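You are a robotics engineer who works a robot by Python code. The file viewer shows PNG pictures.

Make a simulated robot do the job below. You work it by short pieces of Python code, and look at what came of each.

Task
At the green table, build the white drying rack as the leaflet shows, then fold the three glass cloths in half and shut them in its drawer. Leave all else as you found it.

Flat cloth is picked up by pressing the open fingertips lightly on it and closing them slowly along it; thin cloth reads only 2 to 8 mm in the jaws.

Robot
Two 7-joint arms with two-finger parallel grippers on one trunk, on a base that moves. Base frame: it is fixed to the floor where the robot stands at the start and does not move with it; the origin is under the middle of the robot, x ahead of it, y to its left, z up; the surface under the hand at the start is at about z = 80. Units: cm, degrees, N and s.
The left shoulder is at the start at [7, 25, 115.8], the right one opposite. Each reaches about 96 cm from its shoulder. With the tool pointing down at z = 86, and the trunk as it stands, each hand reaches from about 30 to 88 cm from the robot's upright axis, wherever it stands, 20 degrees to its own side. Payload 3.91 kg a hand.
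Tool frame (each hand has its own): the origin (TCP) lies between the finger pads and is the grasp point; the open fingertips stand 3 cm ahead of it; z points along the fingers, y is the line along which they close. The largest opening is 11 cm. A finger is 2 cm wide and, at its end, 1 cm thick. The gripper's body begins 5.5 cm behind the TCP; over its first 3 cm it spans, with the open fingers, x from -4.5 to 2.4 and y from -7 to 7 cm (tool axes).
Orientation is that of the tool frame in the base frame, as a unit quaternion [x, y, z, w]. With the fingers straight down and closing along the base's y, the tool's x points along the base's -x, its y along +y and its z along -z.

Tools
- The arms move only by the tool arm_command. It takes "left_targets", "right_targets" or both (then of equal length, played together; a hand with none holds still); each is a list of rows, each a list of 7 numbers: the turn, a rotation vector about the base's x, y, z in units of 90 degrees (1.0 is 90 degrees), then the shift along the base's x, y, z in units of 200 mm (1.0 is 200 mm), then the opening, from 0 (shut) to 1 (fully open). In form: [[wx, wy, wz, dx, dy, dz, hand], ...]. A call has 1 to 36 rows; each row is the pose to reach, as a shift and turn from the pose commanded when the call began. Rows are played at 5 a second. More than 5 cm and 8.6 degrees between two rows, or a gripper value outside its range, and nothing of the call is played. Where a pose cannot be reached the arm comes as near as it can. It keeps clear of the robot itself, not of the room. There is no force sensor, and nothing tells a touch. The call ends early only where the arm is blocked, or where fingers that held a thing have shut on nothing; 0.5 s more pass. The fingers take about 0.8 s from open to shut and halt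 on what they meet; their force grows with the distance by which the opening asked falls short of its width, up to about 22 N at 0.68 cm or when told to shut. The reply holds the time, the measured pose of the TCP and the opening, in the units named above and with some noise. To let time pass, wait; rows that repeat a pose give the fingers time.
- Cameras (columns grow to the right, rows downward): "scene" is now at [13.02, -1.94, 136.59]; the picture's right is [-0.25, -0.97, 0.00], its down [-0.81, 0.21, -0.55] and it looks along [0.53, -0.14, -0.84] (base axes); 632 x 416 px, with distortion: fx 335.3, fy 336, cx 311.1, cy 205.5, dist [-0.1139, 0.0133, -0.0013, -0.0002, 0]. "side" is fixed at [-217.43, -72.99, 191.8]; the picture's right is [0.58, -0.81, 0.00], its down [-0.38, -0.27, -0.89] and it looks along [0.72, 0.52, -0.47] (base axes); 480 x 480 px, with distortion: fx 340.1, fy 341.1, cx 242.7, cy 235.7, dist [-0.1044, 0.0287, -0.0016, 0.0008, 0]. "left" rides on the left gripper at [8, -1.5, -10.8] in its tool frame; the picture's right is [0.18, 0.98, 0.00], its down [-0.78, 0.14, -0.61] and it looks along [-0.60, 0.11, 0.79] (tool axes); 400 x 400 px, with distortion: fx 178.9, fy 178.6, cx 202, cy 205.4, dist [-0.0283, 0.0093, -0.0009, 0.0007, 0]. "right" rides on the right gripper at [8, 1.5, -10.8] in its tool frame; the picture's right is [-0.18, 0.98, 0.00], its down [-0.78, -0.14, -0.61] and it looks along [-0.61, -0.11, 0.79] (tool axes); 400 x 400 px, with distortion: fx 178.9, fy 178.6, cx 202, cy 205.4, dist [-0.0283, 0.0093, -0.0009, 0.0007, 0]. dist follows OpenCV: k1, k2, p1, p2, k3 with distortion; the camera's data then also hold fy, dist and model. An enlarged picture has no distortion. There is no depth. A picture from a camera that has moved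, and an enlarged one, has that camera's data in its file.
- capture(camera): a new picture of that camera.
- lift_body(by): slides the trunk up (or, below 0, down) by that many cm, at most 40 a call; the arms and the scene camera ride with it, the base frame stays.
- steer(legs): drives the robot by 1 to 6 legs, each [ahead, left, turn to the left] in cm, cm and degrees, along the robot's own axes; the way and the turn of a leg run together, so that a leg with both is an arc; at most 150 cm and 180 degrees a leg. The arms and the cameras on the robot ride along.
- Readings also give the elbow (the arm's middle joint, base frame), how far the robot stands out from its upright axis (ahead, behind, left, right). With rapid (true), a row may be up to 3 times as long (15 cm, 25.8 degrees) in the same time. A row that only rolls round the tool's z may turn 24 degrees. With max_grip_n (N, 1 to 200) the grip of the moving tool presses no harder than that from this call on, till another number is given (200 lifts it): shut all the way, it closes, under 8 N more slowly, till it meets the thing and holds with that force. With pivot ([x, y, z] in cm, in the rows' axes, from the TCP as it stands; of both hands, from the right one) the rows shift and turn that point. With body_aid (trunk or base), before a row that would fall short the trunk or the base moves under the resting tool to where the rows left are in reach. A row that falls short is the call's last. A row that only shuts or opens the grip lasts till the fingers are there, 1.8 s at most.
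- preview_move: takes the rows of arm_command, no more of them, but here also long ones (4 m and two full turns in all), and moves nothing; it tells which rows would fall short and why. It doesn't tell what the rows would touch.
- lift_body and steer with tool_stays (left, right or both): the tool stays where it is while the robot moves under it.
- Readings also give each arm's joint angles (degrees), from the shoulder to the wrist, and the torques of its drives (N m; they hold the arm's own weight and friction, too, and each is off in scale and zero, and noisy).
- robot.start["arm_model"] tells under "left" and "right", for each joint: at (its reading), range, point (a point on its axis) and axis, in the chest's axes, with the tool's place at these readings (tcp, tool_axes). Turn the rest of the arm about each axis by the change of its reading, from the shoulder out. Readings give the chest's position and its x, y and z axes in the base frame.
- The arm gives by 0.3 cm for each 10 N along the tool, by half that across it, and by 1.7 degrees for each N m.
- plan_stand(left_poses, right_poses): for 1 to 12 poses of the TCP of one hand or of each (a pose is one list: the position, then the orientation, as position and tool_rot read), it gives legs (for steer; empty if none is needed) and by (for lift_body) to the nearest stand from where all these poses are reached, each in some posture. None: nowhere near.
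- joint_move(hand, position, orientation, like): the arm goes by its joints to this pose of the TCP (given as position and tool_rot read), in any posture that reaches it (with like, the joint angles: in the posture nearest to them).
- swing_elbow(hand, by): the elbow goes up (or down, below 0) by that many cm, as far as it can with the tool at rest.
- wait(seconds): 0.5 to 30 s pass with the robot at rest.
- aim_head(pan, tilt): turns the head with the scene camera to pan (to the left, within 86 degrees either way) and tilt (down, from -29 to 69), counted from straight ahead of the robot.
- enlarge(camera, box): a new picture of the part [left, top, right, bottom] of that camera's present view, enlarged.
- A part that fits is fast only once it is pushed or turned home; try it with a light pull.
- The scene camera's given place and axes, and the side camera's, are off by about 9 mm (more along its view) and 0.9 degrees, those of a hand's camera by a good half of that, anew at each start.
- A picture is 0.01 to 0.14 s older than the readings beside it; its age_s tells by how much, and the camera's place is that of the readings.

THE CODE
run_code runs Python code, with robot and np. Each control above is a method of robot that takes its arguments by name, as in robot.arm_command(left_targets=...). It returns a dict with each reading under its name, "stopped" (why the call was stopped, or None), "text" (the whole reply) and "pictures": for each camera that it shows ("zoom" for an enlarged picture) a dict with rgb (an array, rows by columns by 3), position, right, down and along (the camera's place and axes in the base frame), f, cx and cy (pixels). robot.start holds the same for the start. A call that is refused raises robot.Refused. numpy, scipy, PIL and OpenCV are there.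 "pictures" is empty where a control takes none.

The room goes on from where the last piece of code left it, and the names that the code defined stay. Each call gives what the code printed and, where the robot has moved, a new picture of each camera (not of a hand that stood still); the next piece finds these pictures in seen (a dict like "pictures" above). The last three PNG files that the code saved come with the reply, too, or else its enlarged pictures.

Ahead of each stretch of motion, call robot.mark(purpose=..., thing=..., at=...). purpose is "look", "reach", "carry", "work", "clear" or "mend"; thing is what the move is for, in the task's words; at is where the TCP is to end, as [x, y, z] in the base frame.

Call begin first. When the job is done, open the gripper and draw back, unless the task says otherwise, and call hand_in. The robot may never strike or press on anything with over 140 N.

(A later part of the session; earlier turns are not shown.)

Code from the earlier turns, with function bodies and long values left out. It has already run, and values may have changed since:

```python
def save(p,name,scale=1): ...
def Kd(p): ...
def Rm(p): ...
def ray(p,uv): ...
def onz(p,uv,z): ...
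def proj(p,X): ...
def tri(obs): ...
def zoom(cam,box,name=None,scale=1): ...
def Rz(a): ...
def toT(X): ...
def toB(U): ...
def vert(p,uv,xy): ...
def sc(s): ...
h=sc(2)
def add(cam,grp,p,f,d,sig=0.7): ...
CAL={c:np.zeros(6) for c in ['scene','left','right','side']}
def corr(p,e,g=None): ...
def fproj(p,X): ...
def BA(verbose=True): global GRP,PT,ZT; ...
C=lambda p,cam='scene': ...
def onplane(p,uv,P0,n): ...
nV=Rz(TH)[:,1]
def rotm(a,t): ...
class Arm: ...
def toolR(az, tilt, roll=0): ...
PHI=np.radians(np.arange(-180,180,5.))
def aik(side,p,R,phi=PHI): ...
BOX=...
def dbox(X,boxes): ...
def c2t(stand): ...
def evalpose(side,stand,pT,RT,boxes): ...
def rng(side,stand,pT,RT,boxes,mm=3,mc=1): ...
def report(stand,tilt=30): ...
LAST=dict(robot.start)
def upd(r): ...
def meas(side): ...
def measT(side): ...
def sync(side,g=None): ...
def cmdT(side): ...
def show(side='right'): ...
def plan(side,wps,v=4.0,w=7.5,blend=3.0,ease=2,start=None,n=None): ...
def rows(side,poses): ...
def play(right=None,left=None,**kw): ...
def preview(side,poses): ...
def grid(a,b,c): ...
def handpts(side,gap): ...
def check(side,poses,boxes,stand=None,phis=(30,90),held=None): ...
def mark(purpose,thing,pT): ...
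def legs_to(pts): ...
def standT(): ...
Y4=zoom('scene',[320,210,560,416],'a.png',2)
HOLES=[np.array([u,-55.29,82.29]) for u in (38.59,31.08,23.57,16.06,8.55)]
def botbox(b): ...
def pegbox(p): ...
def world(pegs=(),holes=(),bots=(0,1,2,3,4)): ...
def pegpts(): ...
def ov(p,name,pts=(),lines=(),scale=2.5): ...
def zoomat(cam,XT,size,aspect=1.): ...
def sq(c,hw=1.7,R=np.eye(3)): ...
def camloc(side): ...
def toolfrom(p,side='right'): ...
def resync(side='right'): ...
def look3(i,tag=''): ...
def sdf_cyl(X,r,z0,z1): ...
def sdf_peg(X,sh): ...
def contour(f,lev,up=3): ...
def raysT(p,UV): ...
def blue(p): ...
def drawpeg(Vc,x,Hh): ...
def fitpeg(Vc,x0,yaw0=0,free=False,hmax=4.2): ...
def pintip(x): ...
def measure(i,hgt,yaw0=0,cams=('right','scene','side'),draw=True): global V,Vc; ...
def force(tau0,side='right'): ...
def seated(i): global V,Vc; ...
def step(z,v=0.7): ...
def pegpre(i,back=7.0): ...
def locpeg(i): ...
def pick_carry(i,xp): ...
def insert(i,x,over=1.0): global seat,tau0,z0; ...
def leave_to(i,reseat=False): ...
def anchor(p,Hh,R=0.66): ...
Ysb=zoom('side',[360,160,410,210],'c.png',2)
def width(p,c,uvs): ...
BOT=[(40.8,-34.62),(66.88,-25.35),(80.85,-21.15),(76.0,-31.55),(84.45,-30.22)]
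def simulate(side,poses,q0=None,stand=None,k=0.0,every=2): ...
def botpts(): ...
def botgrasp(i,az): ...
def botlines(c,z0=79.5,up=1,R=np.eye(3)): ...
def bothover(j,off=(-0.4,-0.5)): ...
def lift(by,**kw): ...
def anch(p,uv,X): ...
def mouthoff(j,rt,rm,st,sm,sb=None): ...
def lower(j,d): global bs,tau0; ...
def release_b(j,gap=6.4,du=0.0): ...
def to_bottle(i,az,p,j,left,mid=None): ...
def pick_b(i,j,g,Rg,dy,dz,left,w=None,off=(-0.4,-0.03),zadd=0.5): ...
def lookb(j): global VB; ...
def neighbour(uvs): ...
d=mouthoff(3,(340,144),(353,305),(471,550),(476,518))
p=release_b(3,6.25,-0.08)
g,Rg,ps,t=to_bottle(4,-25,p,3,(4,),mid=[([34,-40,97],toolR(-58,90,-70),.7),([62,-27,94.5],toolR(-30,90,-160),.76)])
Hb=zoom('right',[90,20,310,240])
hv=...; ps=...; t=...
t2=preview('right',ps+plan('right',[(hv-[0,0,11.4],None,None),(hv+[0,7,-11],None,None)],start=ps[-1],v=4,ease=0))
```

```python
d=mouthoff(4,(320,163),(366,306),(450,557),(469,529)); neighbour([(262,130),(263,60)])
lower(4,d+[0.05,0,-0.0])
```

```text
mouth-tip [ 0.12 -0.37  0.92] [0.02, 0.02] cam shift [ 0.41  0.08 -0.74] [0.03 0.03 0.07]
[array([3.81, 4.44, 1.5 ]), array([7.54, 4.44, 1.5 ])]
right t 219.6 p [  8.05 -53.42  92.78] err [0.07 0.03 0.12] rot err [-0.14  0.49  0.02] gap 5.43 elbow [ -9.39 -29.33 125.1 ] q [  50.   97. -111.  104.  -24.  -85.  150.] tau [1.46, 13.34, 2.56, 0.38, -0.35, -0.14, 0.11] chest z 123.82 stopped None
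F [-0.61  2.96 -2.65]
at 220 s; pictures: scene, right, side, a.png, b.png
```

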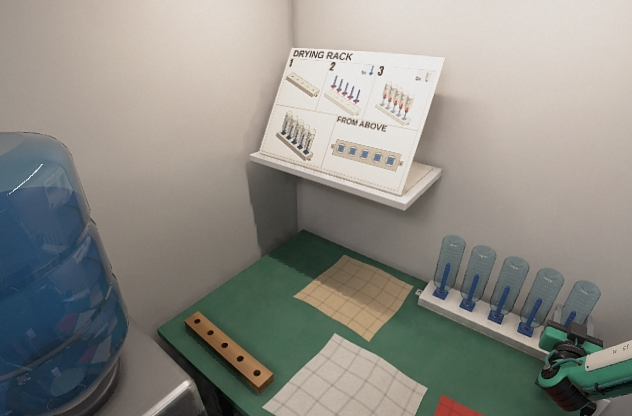

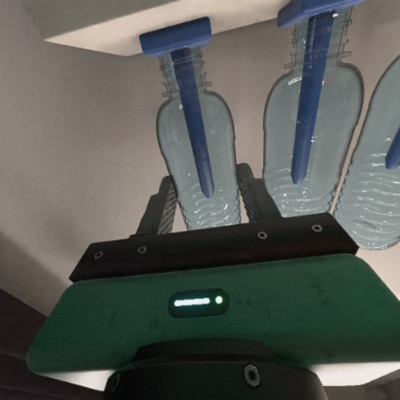

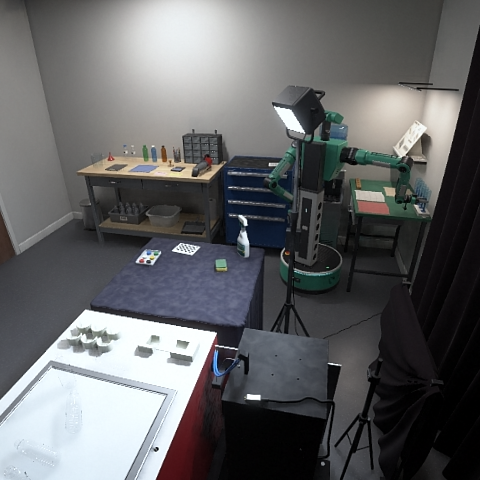

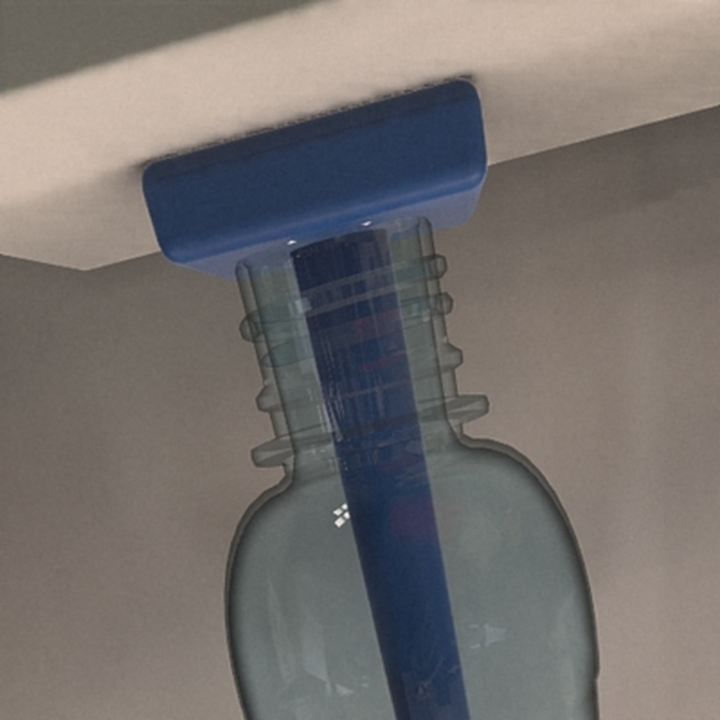

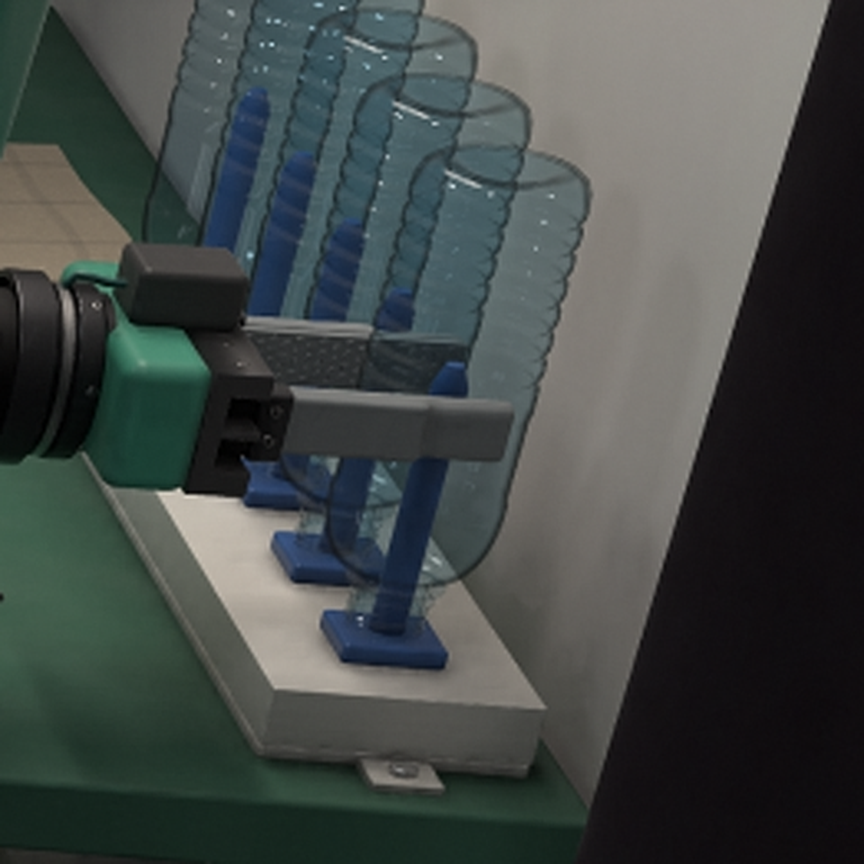

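```python
p=release_b(4,6.25,-0.08); show()
BOX['bottles']=((5.6,-58.2,82),(41.5,-52.4,101)); B0=list(BOX.values())
y4=corr(Y4,CAL['scene']); ysb=C(Ysb,'side')
print('drawer',[toT(onplane(y4,h(*uv),toB([0,-1.1,0]),nV)) for uv in [(177,396),(183,312),(383,609)]])
DRW=((7,-1,65),(57,33,76.5))
Rd=toolR(-90,0)
tasks=[('left',[15.7,-5.5,82.5],Rd),('left',[43.7,-5.5,82.5],Rd),('left',[43.7,-5.5,98],Rd),('left',[15.7,-5.5,98],Rd),('left',[14,25.5,70],Rd),('left',[48,25.5,70],Rd),('left',[14,25.5,98],Rd),
('right',[15.7,-26.5,82.5],Rd),('right',[15.7,-26.5,98],Rd),('right',[43.7,-26.5,82.5],Rd),('right',[14,4.5,70],Rd),('right',[48,4.5,70],Rd),('right',[14,4.5,98],Rd),('right',[54,-34,82.3],toolR(-20,30))]
ph=np.degrees(PHI); sel=np.where((ph>=44)&(ph<=96))[0]
def score(st,verbose=False):
    worst=99; reach=0; lim=999
    for sd_,pT,R in tasks:
        o=evalpose(sd_,st,pT,R,B0+[DRW])
        if o is None: return None
        q,m,cl,E=o; ok=sel[m[sel]>0]
        if len(ok)<3: return None
        worst=min(worst,cl[ok].min()); lim=min(lim,m[sel].max())
        if verbose: print(sd_,pT,'phi',ph[ok].min().round(),ph[ok].max().round(),'cl',cl[ok].min().round(1),'q',q[ok[len(ok)//2]].round(),'E',E[ok[len(ok)//2]].round())
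    return round(worst,1),round(lim)
res=[]
for u in (-26,-22,-18,-14,-10):
  for v in (16,20,24,28,32,36):
    if np.hypot(1.5-u,v+3)<31.5: continue
    for hd in (-40,-30,-20,-10):
      for z in (114,122):
        s_=score((u,v,hd,z))
        if s_: res.append((s_,(u,v,hd,z)))
res.sort(key=lambda r:-min(r[0][0]*5,r[0][1])); print(res[:15]); score(res[0][1],True)
```

```text
right t 220.3 p [  7.99 -53.41  92.66] err [ 0.09  0.03 -0.09] rot err [-0.14  0.49  0.02] gap 6.23 elbow [ -9.39 -29.33 125.1 ] q [  50.   97. -111.  104.  -24.  -85.  150.] tau [2.59, 16.02, 3.18, -0.04, -0.42, -0.61, -0.08] chest z 123.8 stopped None
drawer [array([54.15, -1.1 , 65.09]), array([54.13, -1.1 , 75.45]), array([36.54, -1.1 , 70.37])]
[((np.float64(3.3), 4), (-14, 32, -20, 122)), ((np.float64(3.0), 3), (-18, 28, -20, 122)), ((np.float64(-0.4), 3), (-18, 32, -20, 114)), ((np.float64(-0.4), 5), (-14, 32, -20, 114)), ((np.float64(-0.8), 3), (-18, 28, -20, 114)), ((np.float64(-1.1), 2), (-22, 24, -20, 114)), ((np.float64(-3.1), 3), (-10, 36, -30, 114))]
left [15.7, -5.5, 82.5] phi 45.0 95.0 cl 12.8 q [ 62. -16. -93.  74.  63. -87.  22.] E [ 28.  29. 104.]
left [43.7, -5.5, 82.5] phi 45.0 95.0 cl 16.2 q [ 69. -19. -81.  28.  67. -80. -22.] E [ 28.  27. 109.]
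left [43.7, -5.5, 98] phi 45.0 95.0 cl 20.1 q [ 79. -14. -75.  44.  70. -94. -15.] E [ 32.  30. 115.]
left [15.7, -5.5, 98] phi 45.0 95.0 cl 18.7 q [  73.  -17.  -82.   82.   72. -100.   26.] E [ 30.  28. 111.]
left [14, 25.5, 70] phi 45.0 95.0 cl 6.9 q [  47.   24. -105.  114.   40.  -81.   30.] E [31. 57. 96.]
left [48, 25.5, 70] phi 45.0 95.0 cl 4.6 q [ 49.  25. -74.  74.  56. -77. -23.] E [33. 58. 98.]
left [14, 25.5, 98] phi 65.0 95.0 cl 8.2 q [ 76.  20. -89. 138.  78. -97.  47.] E [ 40.  52. 113.]
right [15.7, -26.5, 82.5] phi 45.0 95.0 cl 8.7 q [ 14.  59. -24. 105.  59. -91.  95.] E [-21. -28. 102.]
right [15.7, -26.5, 98] phi 60.0 95.0 cl 7.6 q [ 42.  74. -42. 113.  79. -95. 103.] E [-21. -33. 114.]
right [43.7, -26.5, 82.5] phi 45.0 95.0 cl 11.1 q [ 63.  30. -64.  50.  65. -83.  86.] E [  7. -22. 107.]
right [14, 4.5, 70] phi 45.0 95.0 cl 3.3 q [ 33.  42. -80. 115.  40. -81. 143.] E [ -9. -24.  96.]
right [48, 4.5, 70] phi 45.0 95.0 cl 5.8 q [ 57.   5. -79.  46.  61. -73. 112.] E [ 15.  -7. 101.]
right [14, 4.5, 98] phi 65.0 95.0 cl 17.3 q [ 71.  47. -80. 139.  78. -97. 160.] E [ -0. -29. 113.]
right [54, -34, 82.3] phi 45.0 95.0 cl 10.6 q [ 65.  24. -65.  30.  63. -48.   5.] E [ 11. -19. 107.]
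at 220 s; pictures: scene, right, side
```

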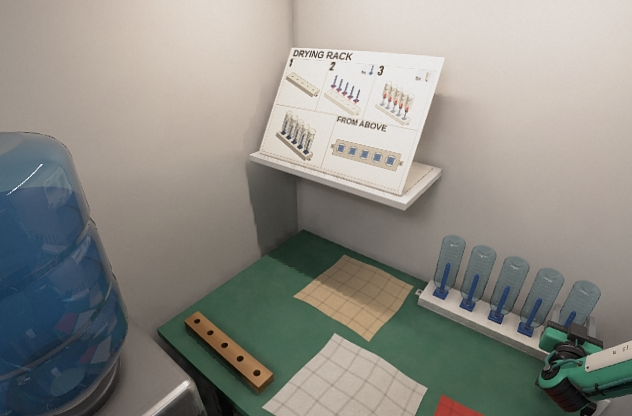

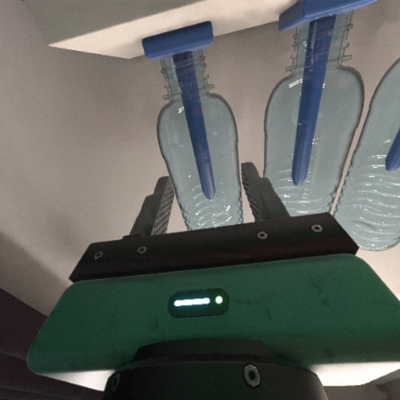

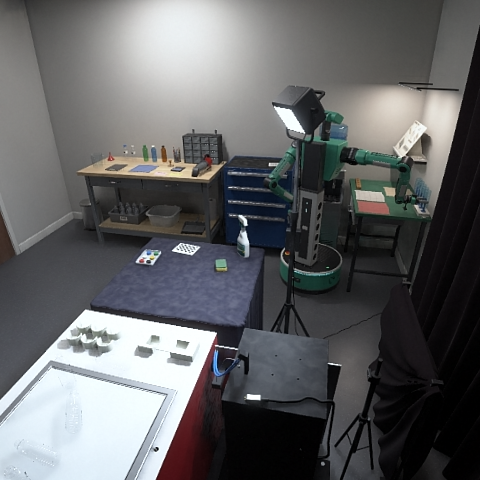

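```python
tasks=[('left',[15.7,-5.5,82.5],Rd),('left',[43.7,-5.5,82.5],Rd),('left',[43.7,-5.5,97],Rd),('left',[15.7,-5.5,97],Rd),('left',[23,25.5,69.5],Rd),('left',[38,25.5,69.5],Rd),('left',[50,25.5,83],Rd),('left',[13,25.5,83],Rd),('left',[20,25.5,95],Rd),
('right',[15.7,-26.5,82.5],Rd),('right',[15.7,-26.5,97],Rd),('right',[43.7,-26.5,82.5],Rd),('right',[23,4.5,69.5],Rd),('right',[38,4.5,69.5],Rd),('right',[50,4.5,83],Rd),('right',[13,4.5,83],Rd),('right',[20,4.5,95],Rd),('right',[54,-34,82.3],toolR(-25,25))]
res=[]
for u in (-22,-18,-14,-10,-6):
  for v in (20,24,28,32,36,40):
    if np.hypot(1.5-u,v+3)<31.5: continue
    for hd in (-45,-38,-31,-24):
      for z in (118,124):
        s_=score((u,v,hd,z))
        if s_: res.append(((float(s_[0]),s_[1]),(u,v,hd,z)))
res.sort(key=lambda r:-min(r[0][0]*3,r[0][1])); print(res[:20]); score(res[0][1],True)
```

```text
[((3.4, 6), (-10, 32, -24, 124)), ((3.5, 5), (-14, 28, -24, 124)), ((0.6, 4), (-6, 32, -24, 124)), ((3.3, 1), (-10, 28, -24, 124)), ((-0.0, 2), (-18, 24, -24, 118)), ((0.0, 0), (-6, 36, -24, 124)), ((-0.1, 3), (-10, 36, -24, 118)), ((-0.2, 7), (-14, 32, -24, 118)), ((-0.3, 2), (-14, 28, -24, 118)), ((-0.5, 4), (-10, 32, -24, 118)), ((-1.4, 6), (-6, 36, -31, 124)), ((-2.3, 1), (-6, 32, -24, 118)), ((-4.8, 3), (-6, 36, -31, 118))]
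left [15.7, -5.5, 82.5] phi 45.0 95.0 cl 13.3 q [ 60. -14. -96.  77.  61. -86.  28.] E [ 32.  28. 105.]
left [43.7, -5.5, 82.5] phi 45.0 95.0 cl 15.3 q [ 65.  -9. -83.  46.  65. -81. -10.] E [ 35.  30. 108.]
left [43.7, -5.5, 97] phi 45.0 95.0 cl 18.2 q [ 75.  -6. -77.  58.  69. -94.  -5.] E [ 39.  31. 114.]
left [15.7, -5.5, 97] phi 45.0 95.0 cl 18.4 q [ 70. -15. -85.  86.  70. -98.  33.] E [ 34.  26. 111.]
left [23, 25.5, 69.5] phi 45.0 95.0 cl 3.7 q [ 42.  30. -97. 110.  40. -78.  22.] E [35. 59. 98.]
left [38, 25.5, 69.5] phi 45.0 95.0 cl 3.7 q [ 40.  33. -79.  96.  47. -77.  -2.] E [35. 61. 98.]
left [50, 25.5, 83] phi 45.0 95.0 cl 3.4 q [ 52.  35. -69.  93.  60. -89. -14.] E [ 40.  61. 104.]
left [13, 25.5, 83] phi 45.0 95.0 cl 4.8 q [  55.   21. -106.  132.   47.  -92.   48.] E [ 40.  51. 102.]
left [20, 25.5, 95] phi 60.0 95.0 cl 3.9 q [ 71.  27. -94. 138.  69. -94.  44.] E [ 44.  53. 112.]
right [15.7, -26.5, 82.5] phi 45.0 95.0 cl 9.4 q [ 13.  57. -26. 105.  57. -90.  93.] E [-21. -27. 103.]
right [15.7, -26.5, 97] phi 55.0 95.0 cl 8.1 q [ 30.  69. -31. 114.  74. -98. 100.] E [-21. -31. 112.]
right [43.7, -26.5, 82.5] phi 45.0 95.0 cl 11.1 q [ 60.  29. -65.  54.  64. -83.  87.] E [  7. -23. 107.]
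right [23, 4.5, 69.5] phi 45.0 95.0 cl 3.4 q [ 40.  33. -84. 102.  44. -78. 138.] E [ -2. -21.  98.]
right [38, 4.5, 69.5] phi 45.0 95.0 cl 4.5 q [ 49.  18. -83.  76.  53. -75. 126.] E [  8. -15.  99.]
right [50, 4.5, 83] phi 45.0 95.0 cl 7.6 q [ 63.   8. -78.  63.  63. -84. 119.] E [ 17. -12. 107.]
right [13, 4.5, 83] phi 45.0 95.0 cl 10.4 q [ 40.  46. -80. 132.  47. -92. 148.] E [ -8. -26. 102.]
right [20, 4.5, 95] phi 55.0 95.0 cl 12.4 q [ 62.  41. -79. 131.  69. -98. 153.] E [  2. -27. 110.]
right [54, -34, 82.3] phi 45.0 95.0 cl 9.8 q [ 65.  20. -66.  30.  61. -52.  11.] E [ 13. -19. 109.]
at 220 s; pictures: none, as the robot has not moved
```

```python
ST2=(-14,28.5,-24.9,123.8)
w=[(p+[0,3,0],None,None,1.5),(p+[0,7.5,0.8],None,None,3),([24,-38,96],toolR(-85,55),.5),([43,-24.5,94],toolR(-90,0),.45)]
ps=plan('right',w,w=8,v=4.2); t=preview('right',ps); print(t); check('right',ps[4:],world(bots=()),phis=(50,125)); q=simulate('right',ps,k=.2,every=4)
for roll in (90,-90):
  for tilt in (75,88):
    for v_ in (9,1,33): print(roll,tilt,v_,rng('left',ST2,[30.7,v_+2.5,70.5],toolR(-90,tilt,roll),B0))
assert 'every' in t
mark('clear','drying rack',[43,-24.5,94]); play(right=ps); show()
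```

```text
every row is in reach
13 rows {'fing': (4.1, 'bottles', 0), 'body': (10.4, 'shelf', 9), 'cam': (4.6, 'table', 0), 'wrist': (8.2, 'shelf', 12), 'arm': (8.2, 50, 0), 'lim': (13, 4)}
0 [  7.9  -53.06  92.75] phi 140.0 q [  63   97 -122  104  -25  -85  148] E [-11. -29. 124.] m 24.0
4 [  9.8  -45.26  93.8 ] phi 135.0 q [  73  101 -131  118  -26  -92  141] E [-13. -27. 124.] m 16.0
8 [ 23.71 -37.99  95.78] phi 105.0 q [ 104   99 -136  131   11  -84  113] E [-11. -29. 121.] m 11.0
12 [ 34.85 -30.29  94.86] phi 80.0 q [ 16  72 -26 124  47 -96 102] E [ -2. -31. 112.] m 19.0
16 [ 43.  -24.5  94. ] phi 60.0 q [  27   54  -25  112   62 -107   99] E [  8. -28. 103.] m 8.0
90 75 9 b0 lim[50,130] free[50,130] q=[ 13  31 -57  86 134 -18 160] | b1 lim[-29,130] free[-29,130] q=[ 13  31 -57  86 -46  18 -20]
90 75 1 b0 lim[50,125] free[50,125] q=[ 24  24 -68  79 148 -12 151] | b1 lim[-29,125] free[-29,125] q=[ 24  24 -68  79 -32  12 -29]
90 75 33 b0 lim[-20,150] free[-20,150] q=[-21  28  -4  92 112 -57 165] | b1 lim[-20,150] free[-20,150] q=[-21  28  -4  92 -68  57 -15]
90 88 9 b0 lim[-29,130] free[-29,130] q=[ 10  27 -52  78 157 -33 134] | b1 lim[-29,130] free[-29,130] q=[ 13  28 -57  78 -14  31 -52]
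90 88 1 b0 lim[-35,125] free[-35,125] q=[  28   23  -79   71 -160  -29  105] | b1 lim[-35,125] free[-35,125] q=[ 23  21 -68  71   1  28 -62]
90 88 33 b0 lim[-14,155] free[-14,155] q=[-18  27  -5  84 127 -65 152] | b1 lim[-14,155] free[-14,155] q=[-18  27  -5  84 -53  65 -28]
-90 75 9 b0 lim[-29,130] free[-29,130] q=[ 13  31 -57  86 134 -18 -20] | b1 lim[50,130] free[50,130] q=[ 13  31 -57  86 -46  18 160]
-90 75 1 b0 lim[-29,125] free[-29,125] q=[ 24  24 -68  79 148 -12 -29] | b1 lim[50,125] free[50,125] q=[ 24  24 -68  79 -32  12 151]
-90 75 33 b0 lim[-20,150] free[-20,150] q=[-21  28  -4  92 112 -57 -15] | b1 lim[-20,150] free[-20,150] q=[-21  28  -4  92 -68  57 165]
-90 88 9 b0 lim[-29,130] free[-29,130] q=[ 10  27 -52  78 157 -33 -46] | b1 lim[-29,130] free[-29,130] q=[ 13  28 -57  78 -14  31 128]
-90 88 1 b0 lim[-35,125] free[-35,125] q=[  28   23  -79   71 -160  -29  -75] | b1 lim[-35,125] free[-35,125] q=[ 23  21 -68  71   1  28 118]
-90 88 33 b0 lim[-14,155] free[-14,155] q=[-18  27  -5  84 127 -65 -28] | b1 lim[-14,155] free[-14,155] q=[-18  27  -5  84 -53  65 152]
right t 224.6 p [ 43.05 -24.55  93.95] err [ 0.05 -0.05 -0.05] rot err [-0.13  0.19  0.4 ] gap 5.13 elbow [  7.77 -33.9  119.02] q [ 71.  70. -84. 112.  79. -82. 108.] tau [11.07, 5.45, 6.47, 0.92, -0.08, 0.18, -0.13] chest z 123.82 stopped None
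at 225 s; pictures: scene, right, side
```

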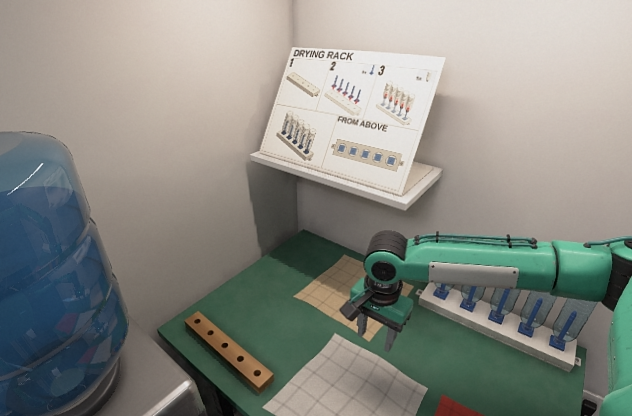

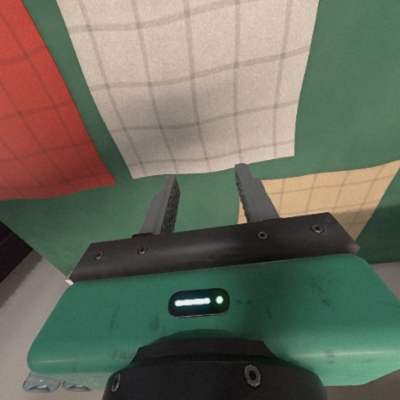

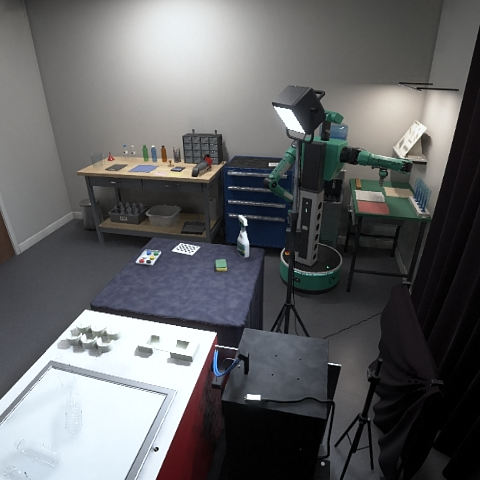

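```python
Rk=zoomat('scene',HOLES[2]+[0,0,8],115,1.52); save(Rk,'a.png',1.6)
st0=standT(); L=legs_to([(-14,30.5,st0[2])]); print(L)
mark('reach','drawer',[15,-25.3,94])
r=upd(robot.steer(legs=L)); sync('left');sync('right'); print(standT(),r['stopped']); show(); show('left')
robot.mark(purpose='look',thing='drawer and cloths',at=list(LAST['right_position']))
r=upd(robot.aim_head(pan=-12,tilt=54))
D1=zoomat('scene',[30.7,1,70.5],70,1.52); ov(C(D1),'b.png',pts=[[25,-1.1,70.4],[36.5,-1.1,70.4],[25,2.3,70.4],[36.5,2.3,70.4],toT(PT['w4']),toT(PT['red1'])],scale=2)
D2=zoomat('side',[30.7,1,70.5],40); ov(C(D2,'side'),'c.png',pts=[[25,-1.1,70.4],[36.5,-1.1,70.4],[25,2.3,70.4],[36.5,2.3,70.4]],scale=2)
```

```text
[[-25.1, -12.5, 0.0]]
(-14.012912137742985, 30.58360497750217, -24.978549456909978, 123.81) None
right t 227.0 p [ 14.91 -25.33  94.  ] err [0. 0. 0.] rot err [0. 0. 0.] gap 5.13 elbow [-20.34 -34.53 119.  ] q [ 71.  70. -84. 112.  79. -82. 108.] tau [10.64, 4.9, 6.22, 1.08, -0.16, 0.09, 0.02] chest z 123.81 stopped None
left t 227.0 p [ 0.04 49.65 55.61] err [0. 0. 0.] rot err [0. 0. 0.] gap 11.0 elbow [-18.69  71.15  97.2 ] q [-50.  14. -10. 106.  14. -58.  15.] tau [-8.13, 1.94, -0.87, 7.5, 0.34, -0.05, 0.0] chest z 123.81 stopped None
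at 228 s; pictures: scene, right, left, side, a.png, b.png, c.png
```

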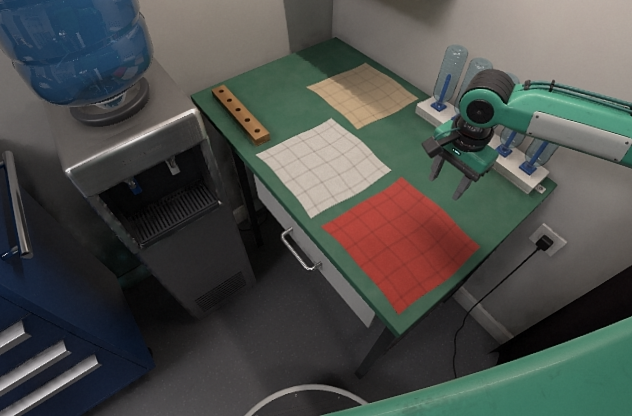

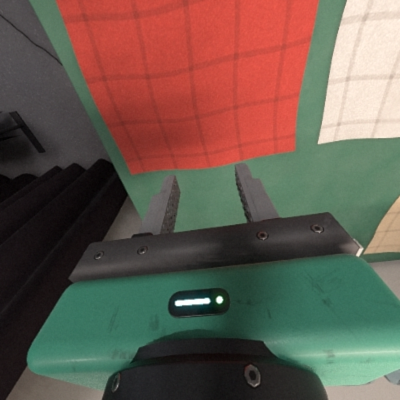

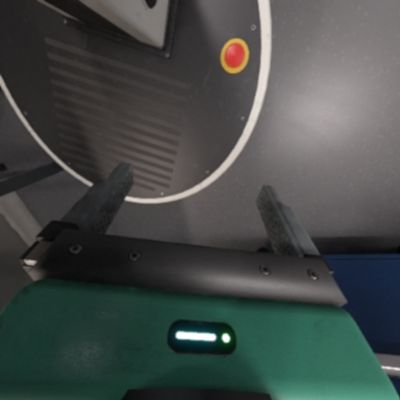

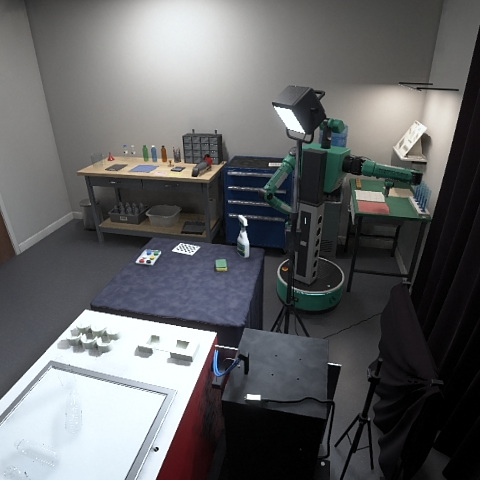

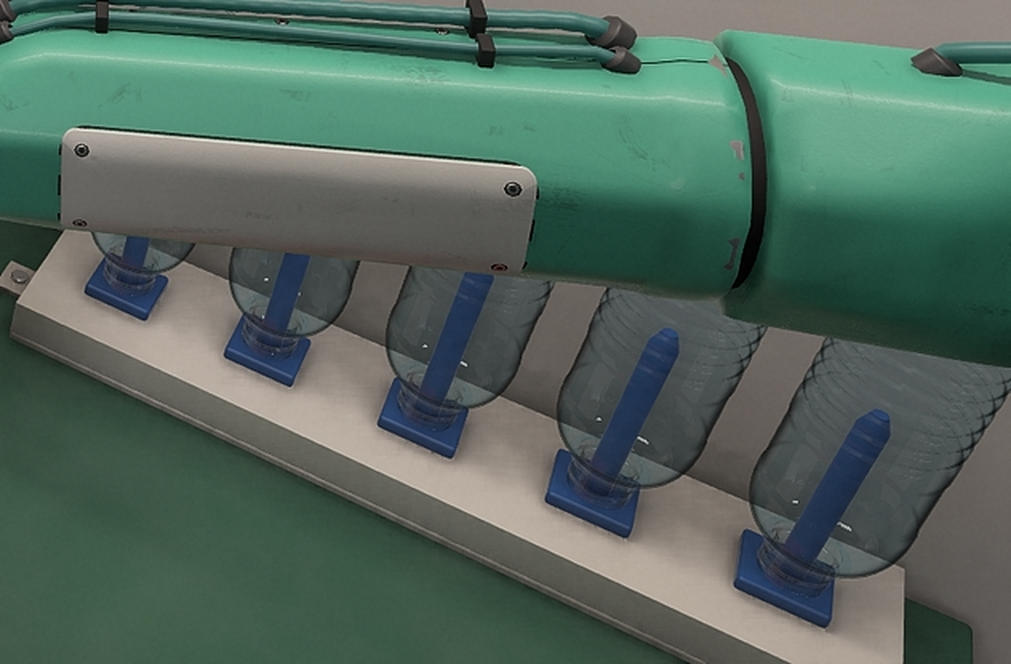

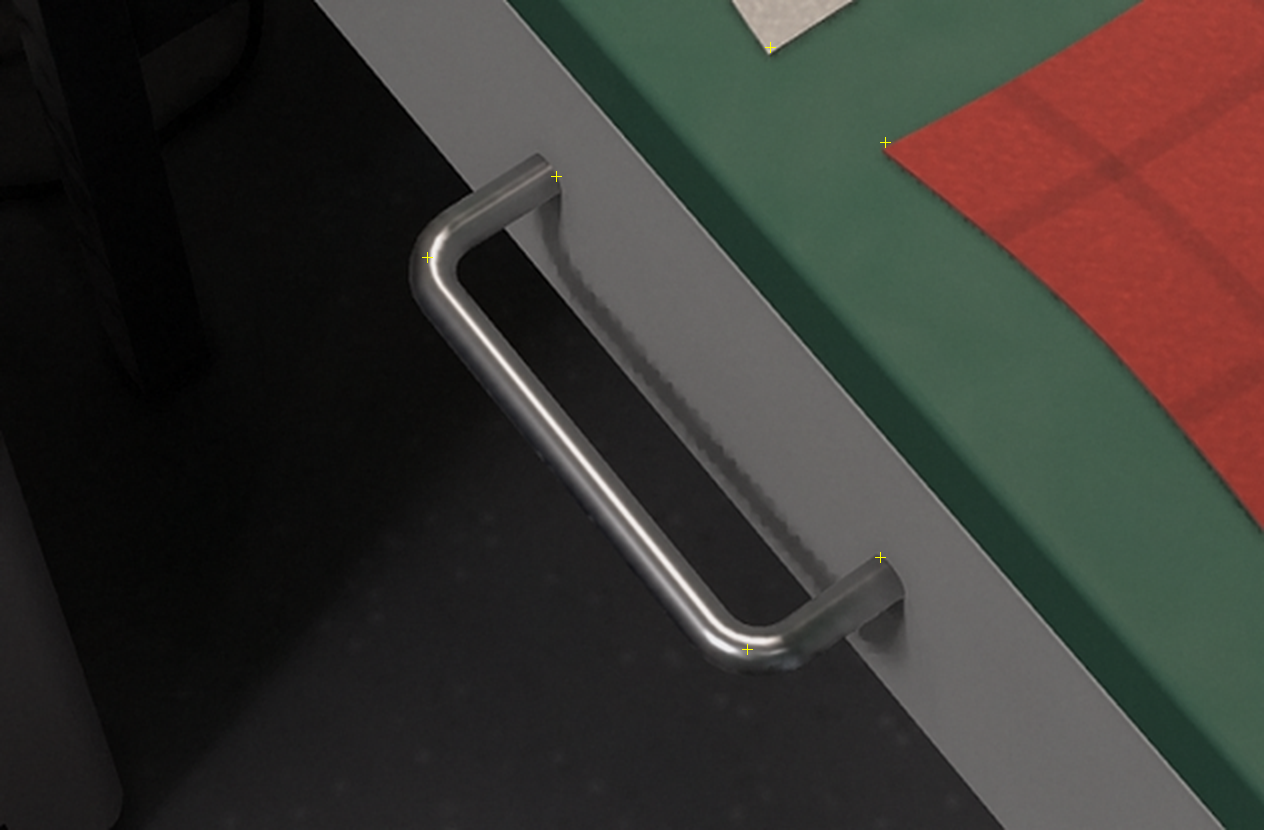

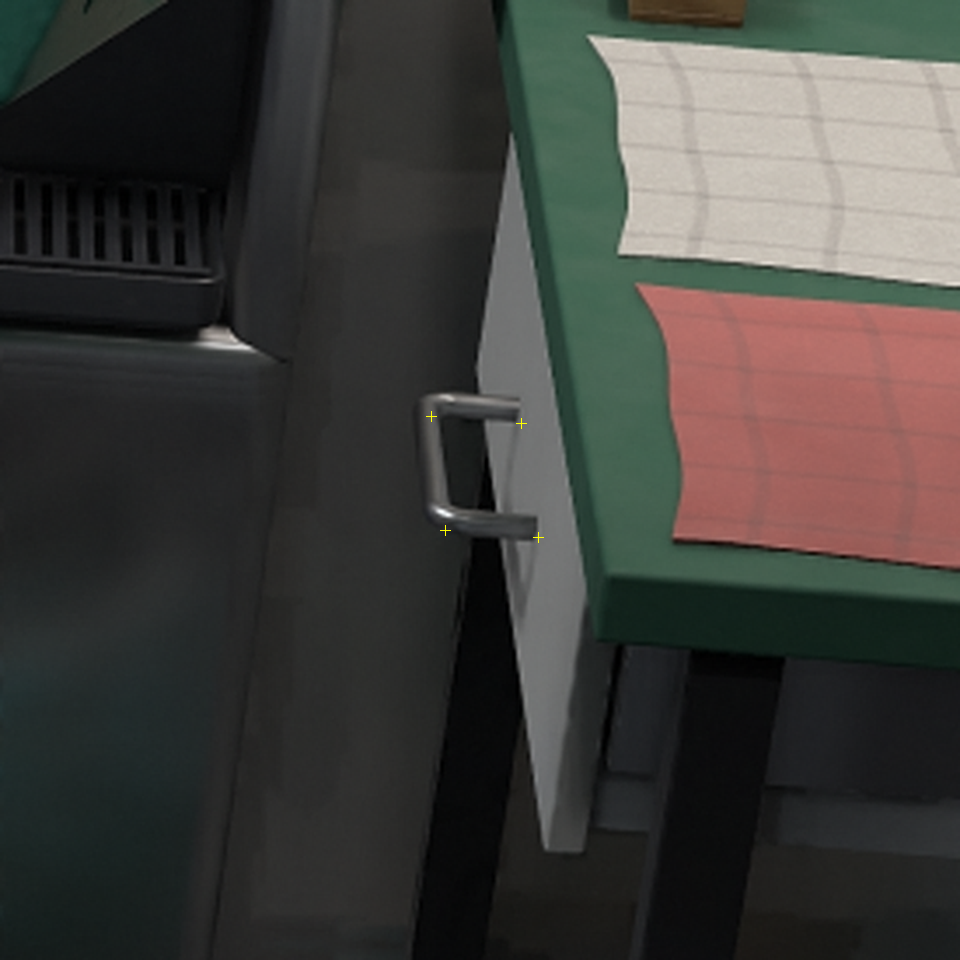

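```python
d1,d2=C(D1),C(D2,'side')
for a,b in (((548,174),(519,408)),((888,578),(537,528)),((412,258),(427,403)),((740,672),(441,522))): X,e=tri([(d1,h(*a)),(d2,h(*b))]); print(toT(X),e)
HB=np.array([30.6,2.5,70.85])
for az,tilt,roll in ((-90,45,90),(-90,45,-90),(-90,55,-90),(-60,90,-90),(-60,90,90),(-120,80,-90),(-120,80,90)):
    R=toolR(az,tilt,roll); print('##',az,tilt,roll,'cam dir',R[:,0])
    for v_ in (0,15,32): print('  ',rng('left',standT(),HB+[0,v_,0]-R[:,2]*1.8,R,B0))
```

```text
[36.33 -0.86 71.05] [0.08, 0.08]
[24.34 -0.86 71.  ] [0.1, 0.1]
[36.42  2.62 70.93] [0.09, 0.09]
[24.56  2.67 70.84] [0.14, 0.14]
## -90 45 90 cam dir [ 1.  0. -0.]
   b0 lim[-25,130] free[-25,130] q=[ 33  22 -72  89  42 -37 -95] | b1 lim[-25,130] free[-25,130] q=[  33   22  -72   89 -138   37   85]
   b0 lim[-25,130] free[-25,130] q=[  14   37  -53  104   49  -40 -113] | b1 lim[-25,130] free[-25,130] q=[  14   37  -53  104 -131   40   67]
   b0 lim[14,135] free[14,135] q=[ -18   37  -13  110   67  -52 -148] | b1 lim[-20,135] free[-20,135] q=[ -18   37  -13  110 -113   52   32]
## -90 45 -90 cam dir [-1. -0. -0.]
   b0 lim[-25,130] free[-25,130] q=[ 33  22 -72  89  42 -37  85] | b1 lim[-25,130] free[-25,130] q=[  33   22  -72   89 -138   37  -95]
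   b0 lim[-25,130] free[-25,130] q=[ 14  37 -53 104  49 -40  67] | b1 lim[-25,130] free[-25,130] q=[  14   37  -53  104 -131   40 -113]
   b0 lim[-20,135] free[-20,135] q=[-18  37 -13 110  67 -52  32] | b1 lim[14,135] free[14,135] q=[ -18   37  -13  110 -113   52 -148]
## -90 55 -90 cam dir [-1. -0. -0.]
   b0 lim[-25,125] free[-25,125] q=[ 30  23 -71  87  48 -24  77] | b1 lim[-25,125] free[-25,125] q=[  30   23  -71   87 -132   24 -103]
   b0 lim[-25,130] free[-25,130] q=[  9  37 -50 101  63 -29  50] | b1 lim[-10,130] free[-10,130] q=[   9   37  -50  101 -117   29 -130]
   b0 lim[-119,140] free[-119,140] q=[-20  34  -9 106  82 -50  16] | b1 lim[-119,140] free[-119,140] q=[ -20   34   -9  106  -98   50 -164]
## -60 90 -90 cam dir [-0.87 -0.5  -0.  ]
   b0 lim[-35,115] free[-35,115] q=[  25   18  -85   75  -92  -43 -139] | b1 lim[-35,115] free[-35,115] q=[ 25  18 -85  75  88  43  41]
   b0 lim[-35,125] free[-35,125] q=[   6   33  -65   89 -117  -35 -126] | b1 lim[-35,125] free[-35,125] q=[  6  33 -65  89  63  35  54]
   b0 lim[-10,155] free[-10,155] q=[-28  24 -11  93 158 -36 -57] | b1 lim[-10,155] free[-10,155] q=[-28  24 -11  93 -22  36 123]
## -60 90 90 cam dir [ 0.87  0.5  -0.  ]
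   b0 lim[-35,115] free[-35,115] q=[ 25  18 -85  75 -92 -43  41] | b1 lim[-35,115] free[-35,115] q=[  25   18  -85   75   88   43 -139]
   b0 lim[-35,125] free[-35,125] q=[   6   33  -65   89 -117  -35   54] | b1 lim[-35,125] free[-35,125] q=[   6   33  -65   89   63   35 -126]
   b0 lim[-10,155] free[-10,155] q=[-28  24 -11  93 158 -36 123] | b1 lim[-10,155] free[-10,155] q=[-28  24 -11  93 -22  36 -57]
## -120 80 -90 cam dir [-0.87  0.5  -0.  ]
   b0 lim[-35,130] free[-35,130] q=[ 32  16 -64  58 135 -54 -23] | b1 lim[-35,130] free[-35,130] q=[ 32  16 -64  58 -45  54 157]
   b0 lim[-25,135] free[-25,135] q=[ 16  29 -46  73 124 -63 -20] | b1 lim[-25,135] free[-25,135] q=[ 16  29 -46  73 -56  63 160]
   b0 lim[14,150] free[14,150] q=[ -3  33 -17  78 114 -84 -21] | b1 lim[14,150] free[14,150] q=[ -3  33 -17  78 -66  84 159]
## -120 80 90 cam dir [ 0.87 -0.5  -0.  ]
   b0 lim[-35,130] free[-35,130] q=[ 32  16 -64  58 135 -54 157] | b1 lim[-35,130] free[-35,130] q=[ 32  16 -64  58 -45  54 -23]
   b0 lim[-25,135] free[-25,135] q=[ 16  29 -46  73 124 -63 160] | b1 lim[-25,135] free[-25,135] q=[ 16  29 -46  73 -56  63 -20]
   b0 lim[14,150] free[14,150] q=[ -3  33 -17  78 114 -84 159] | b1 lim[14,150] free[14,150] q=[ -3  33 -17  78 -66  84 -21]
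at 228 s; pictures: none, as the robot has not moved
```

```python
HB=np.array([30.35,2.65,70.95]); Rhd=toolR(-90,47,-90); gh=HB-Rhd[:,2]*1.8; pre=gh-Rhd[:,2]*5.5
ps=plan('left',[([18,40,66],toolR(-90,25,-78),.6),(pre+[-1,7,1.5],Rhd,.3),(pre,Rhd,.3,2.5)],v=4.6)
t=preview('left',ps); print(t); check('left',ps,world(bots=()),phis=(30,95)); q=simulate('left',ps,k=.1,every=3)
assert 'every' in t
mark('reach','drawer handle',gh); play(left=ps,max_grip_n=200); show('left')
Hl=zoom('left',[110,80,290,260]); pl,Rl=toolfrom(Hl,'left')
ov(C(Hl,'left'),'a.png',pts=[pl+Rl@[0,1.65,3],pl+Rl@[0,-1.65,3]],lines=[[[24.35,-.86,71],[24.35,2.65,70.95],[36.35,2.65,70.95],[36.35,-.86,71]]],scale=2)
D2=zoomat('side',[30.7,4,73],40); ov(C(D2,'side'),'b.png',pts=[pl+Rl@[1,1.65,3],pl+Rl@[1,-1.65,3]],scale=2)
```

```text
every row is in reach
17 rows {'fing': (4.7, 'table', 16), 'body': (9.5, 'table', 16), 'cam': (13.9, 'table', 16), 'wrist': (16.5, 'table', 16), 'arm': (6.7, 85, 16), 'lim': (19, 0)}
0 [ 0.88 49.2  56.1 ] phi 85.0 q [-49  14 -10 107  15 -59  15] E [-19.  71.  97.] m 17.0
3 [10.36 44.11 61.58] phi 40.0 q [-42  19  -9 114  26 -62  19] E [-14.  72.  94.] m 24.0
6 [19.26 37.1  67.3 ] phi 30.0 q [-31  20  -9 118  34 -66  25] E [-8. 70. 91.] m 26.0
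9 [24.4  25.9  72.44] phi 15.0 q [-17  14 -14 116  37 -70  35] E [-2. 63. 86.] m 28.0
12 [29.02 15.25 76.86] phi 15.0 q [ -3  13 -24 109  41 -64  48] E [ 6. 58. 85.] m 35.0
15 [30.27  8.55 76.05] phi 15.0 q [  6  10 -31 100  38 -61  52] E [10. 53. 85.] m 33.0
16 [30.35  7.99 75.93] phi 15.0 q [  6   9 -31  99  38 -60  53] E [10. 53. 85.] m 32.0
left t 232.8 p [30.35  8.08 75.89] err [ 0.    0.09 -0.04] rot err [-0.13 -0.04 -0.18] gap 3.29 elbow [ 1.22 44.81 84.22] q [ -2.  -8. -14. 100.  30. -72.  34.] tau [7.32, -4.7, -3.08, 10.5, 0.89, 0.26, -0.11] chest z 123.8 stopped None
at 233 s; pictures: scene, left, side, a.png, b.png
```

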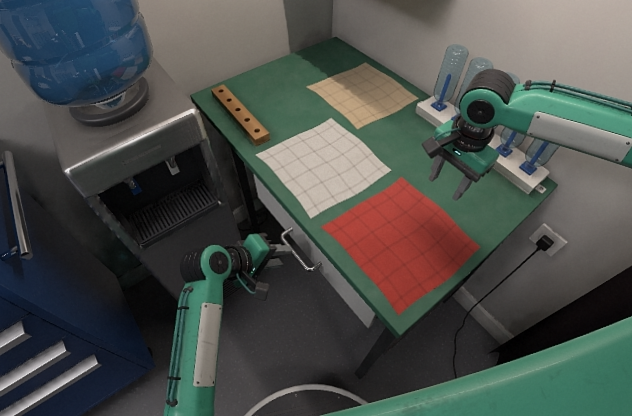

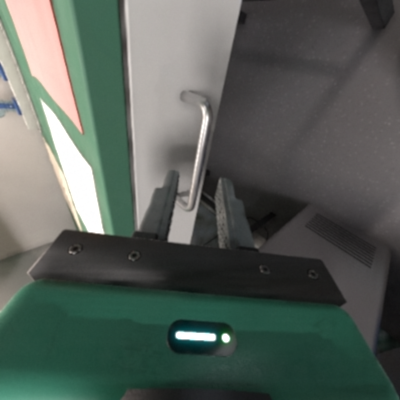

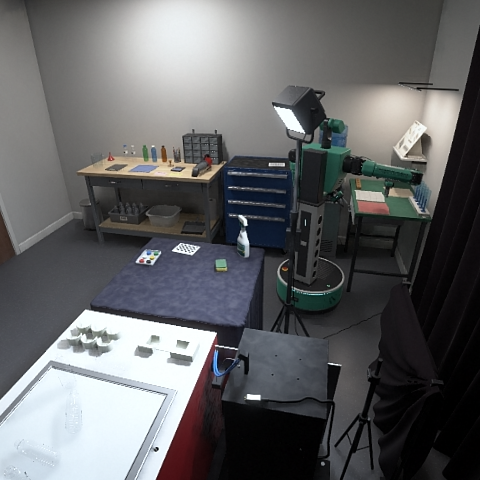

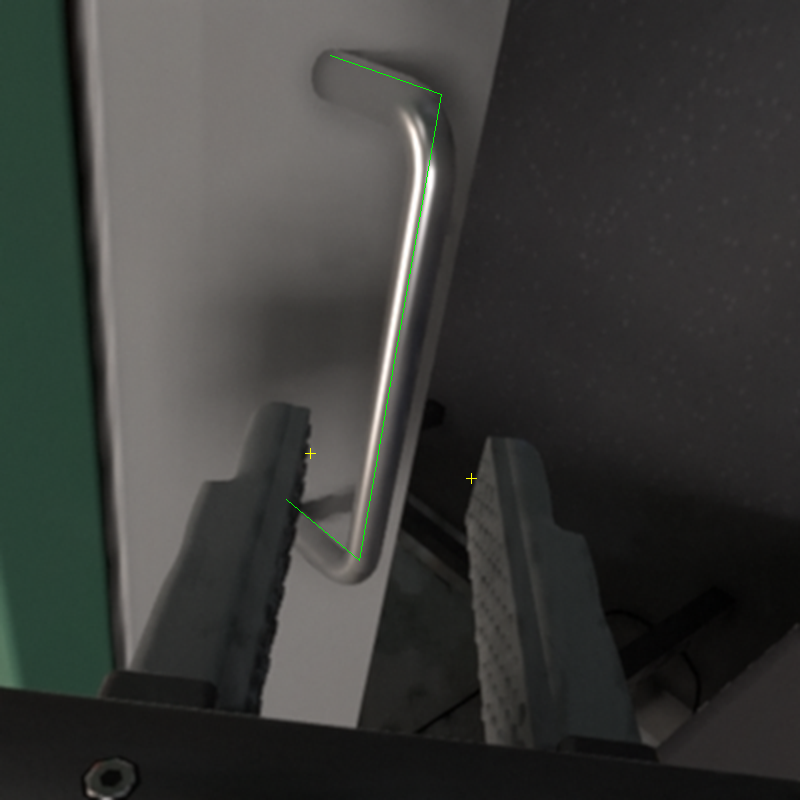

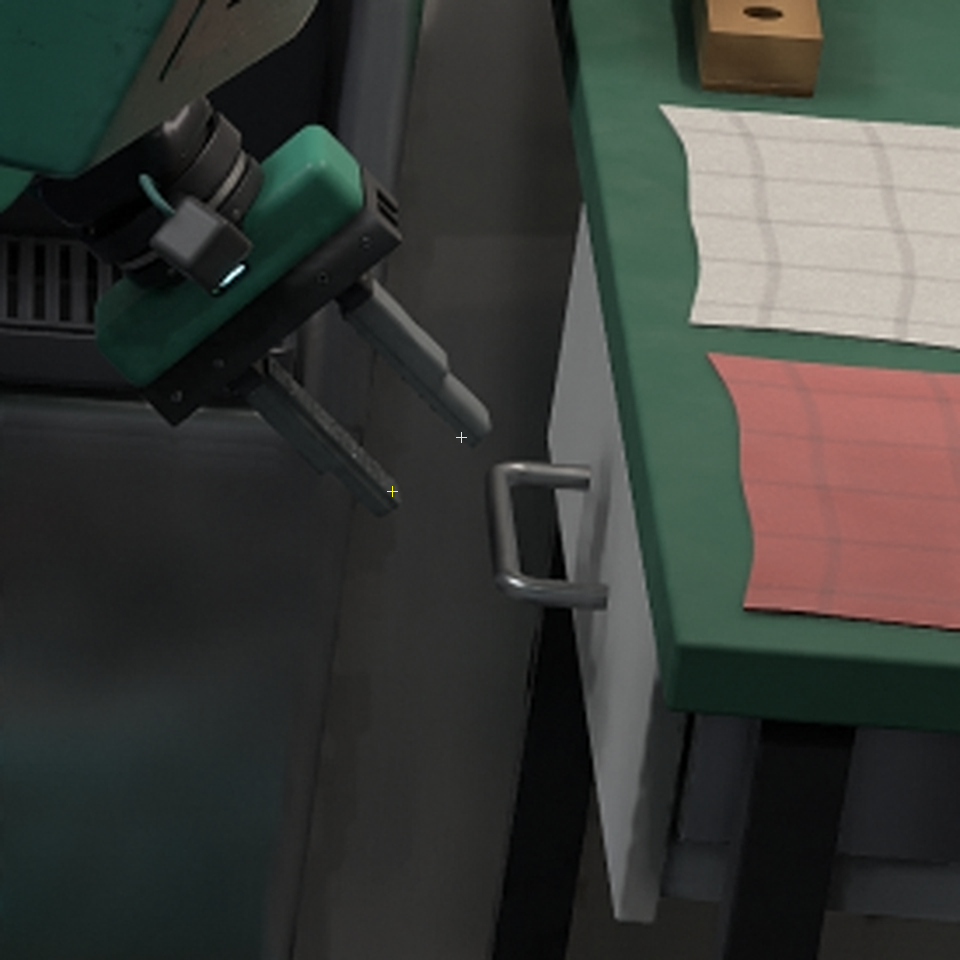

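```python
gh2=gh-Rhd[:,2]*0.4-[0,0.05,0]
ps=plan('left',[(gh2,Rhd,.28)],v=1.8); ps+=[(gh2,Rhd,0.)]
play(left=ps); show('left'); tauL=np.array(LAST['left_joint torques'])
assert 0.6<LAST['left_finger_gap']<1.4
ps=plan('left',[(gh2+[0,21,0],None,None)],v=2.0,ease=3); t=preview('left',ps+plan('left',[(gh2+[0,33,0],None,None)],start=ps[-1])); print(t)
mark('work','drawer, pulled open',gh2+[0,30,0]); play(left=ps); show('left')
```

```text
left t 234.6 p [30.33  4.3  72.43] err [-0.02  0.09 -0.02] rot err [-0.25 -0.12 -0.15] gap 0.98 elbow [ 2.57 43.12 84.51] q [  1.  -9. -17.  91.  30. -64.  34.] tau [9.06, -5.17, -3.12, 10.49, 0.55, 0.2, 0.02] chest z 123.83 stopped None
every row is in reach
left t 237.7 p [30.32 25.27 72.6 ] err [-0.03  0.06  0.15] rot err [-0.59  0.01 -0.3 ] gap 0.98 elbow [-1.5  58.59 84.9 ] q [-14.   8.  -4. 108.  49. -70.  25.] tau [2.36, 3.36, -0.02, 8.45, -0.18, 0.01, -0.04] chest z 123.83 stopped None
at 238 s; pictures: scene, left, side
```

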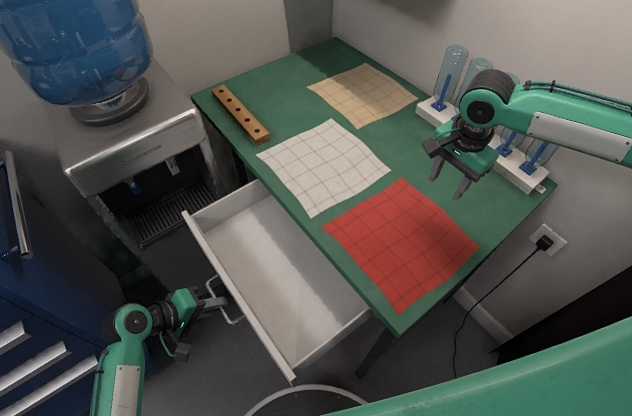

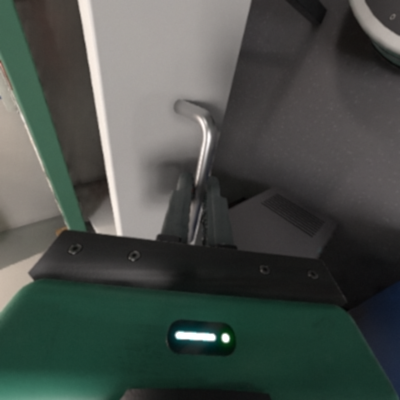

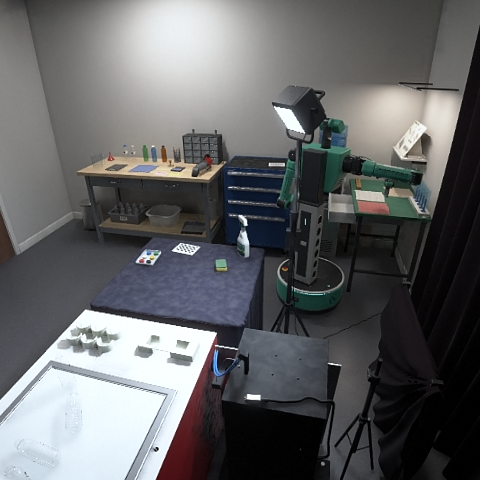

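```python
D3=zoomat('side',[15,-12,70],70); ov(C(D3,'side'),'a.png',pts=[[8,v_,66] for v_ in (10,0,-10,-20,-30,-40)],scale=2)
D4=zoomat('scene',[31,8,70],210,1.3); save(D4,'b.png',2)
```

```text
at 238 s; pictures: a.png, b.png
```

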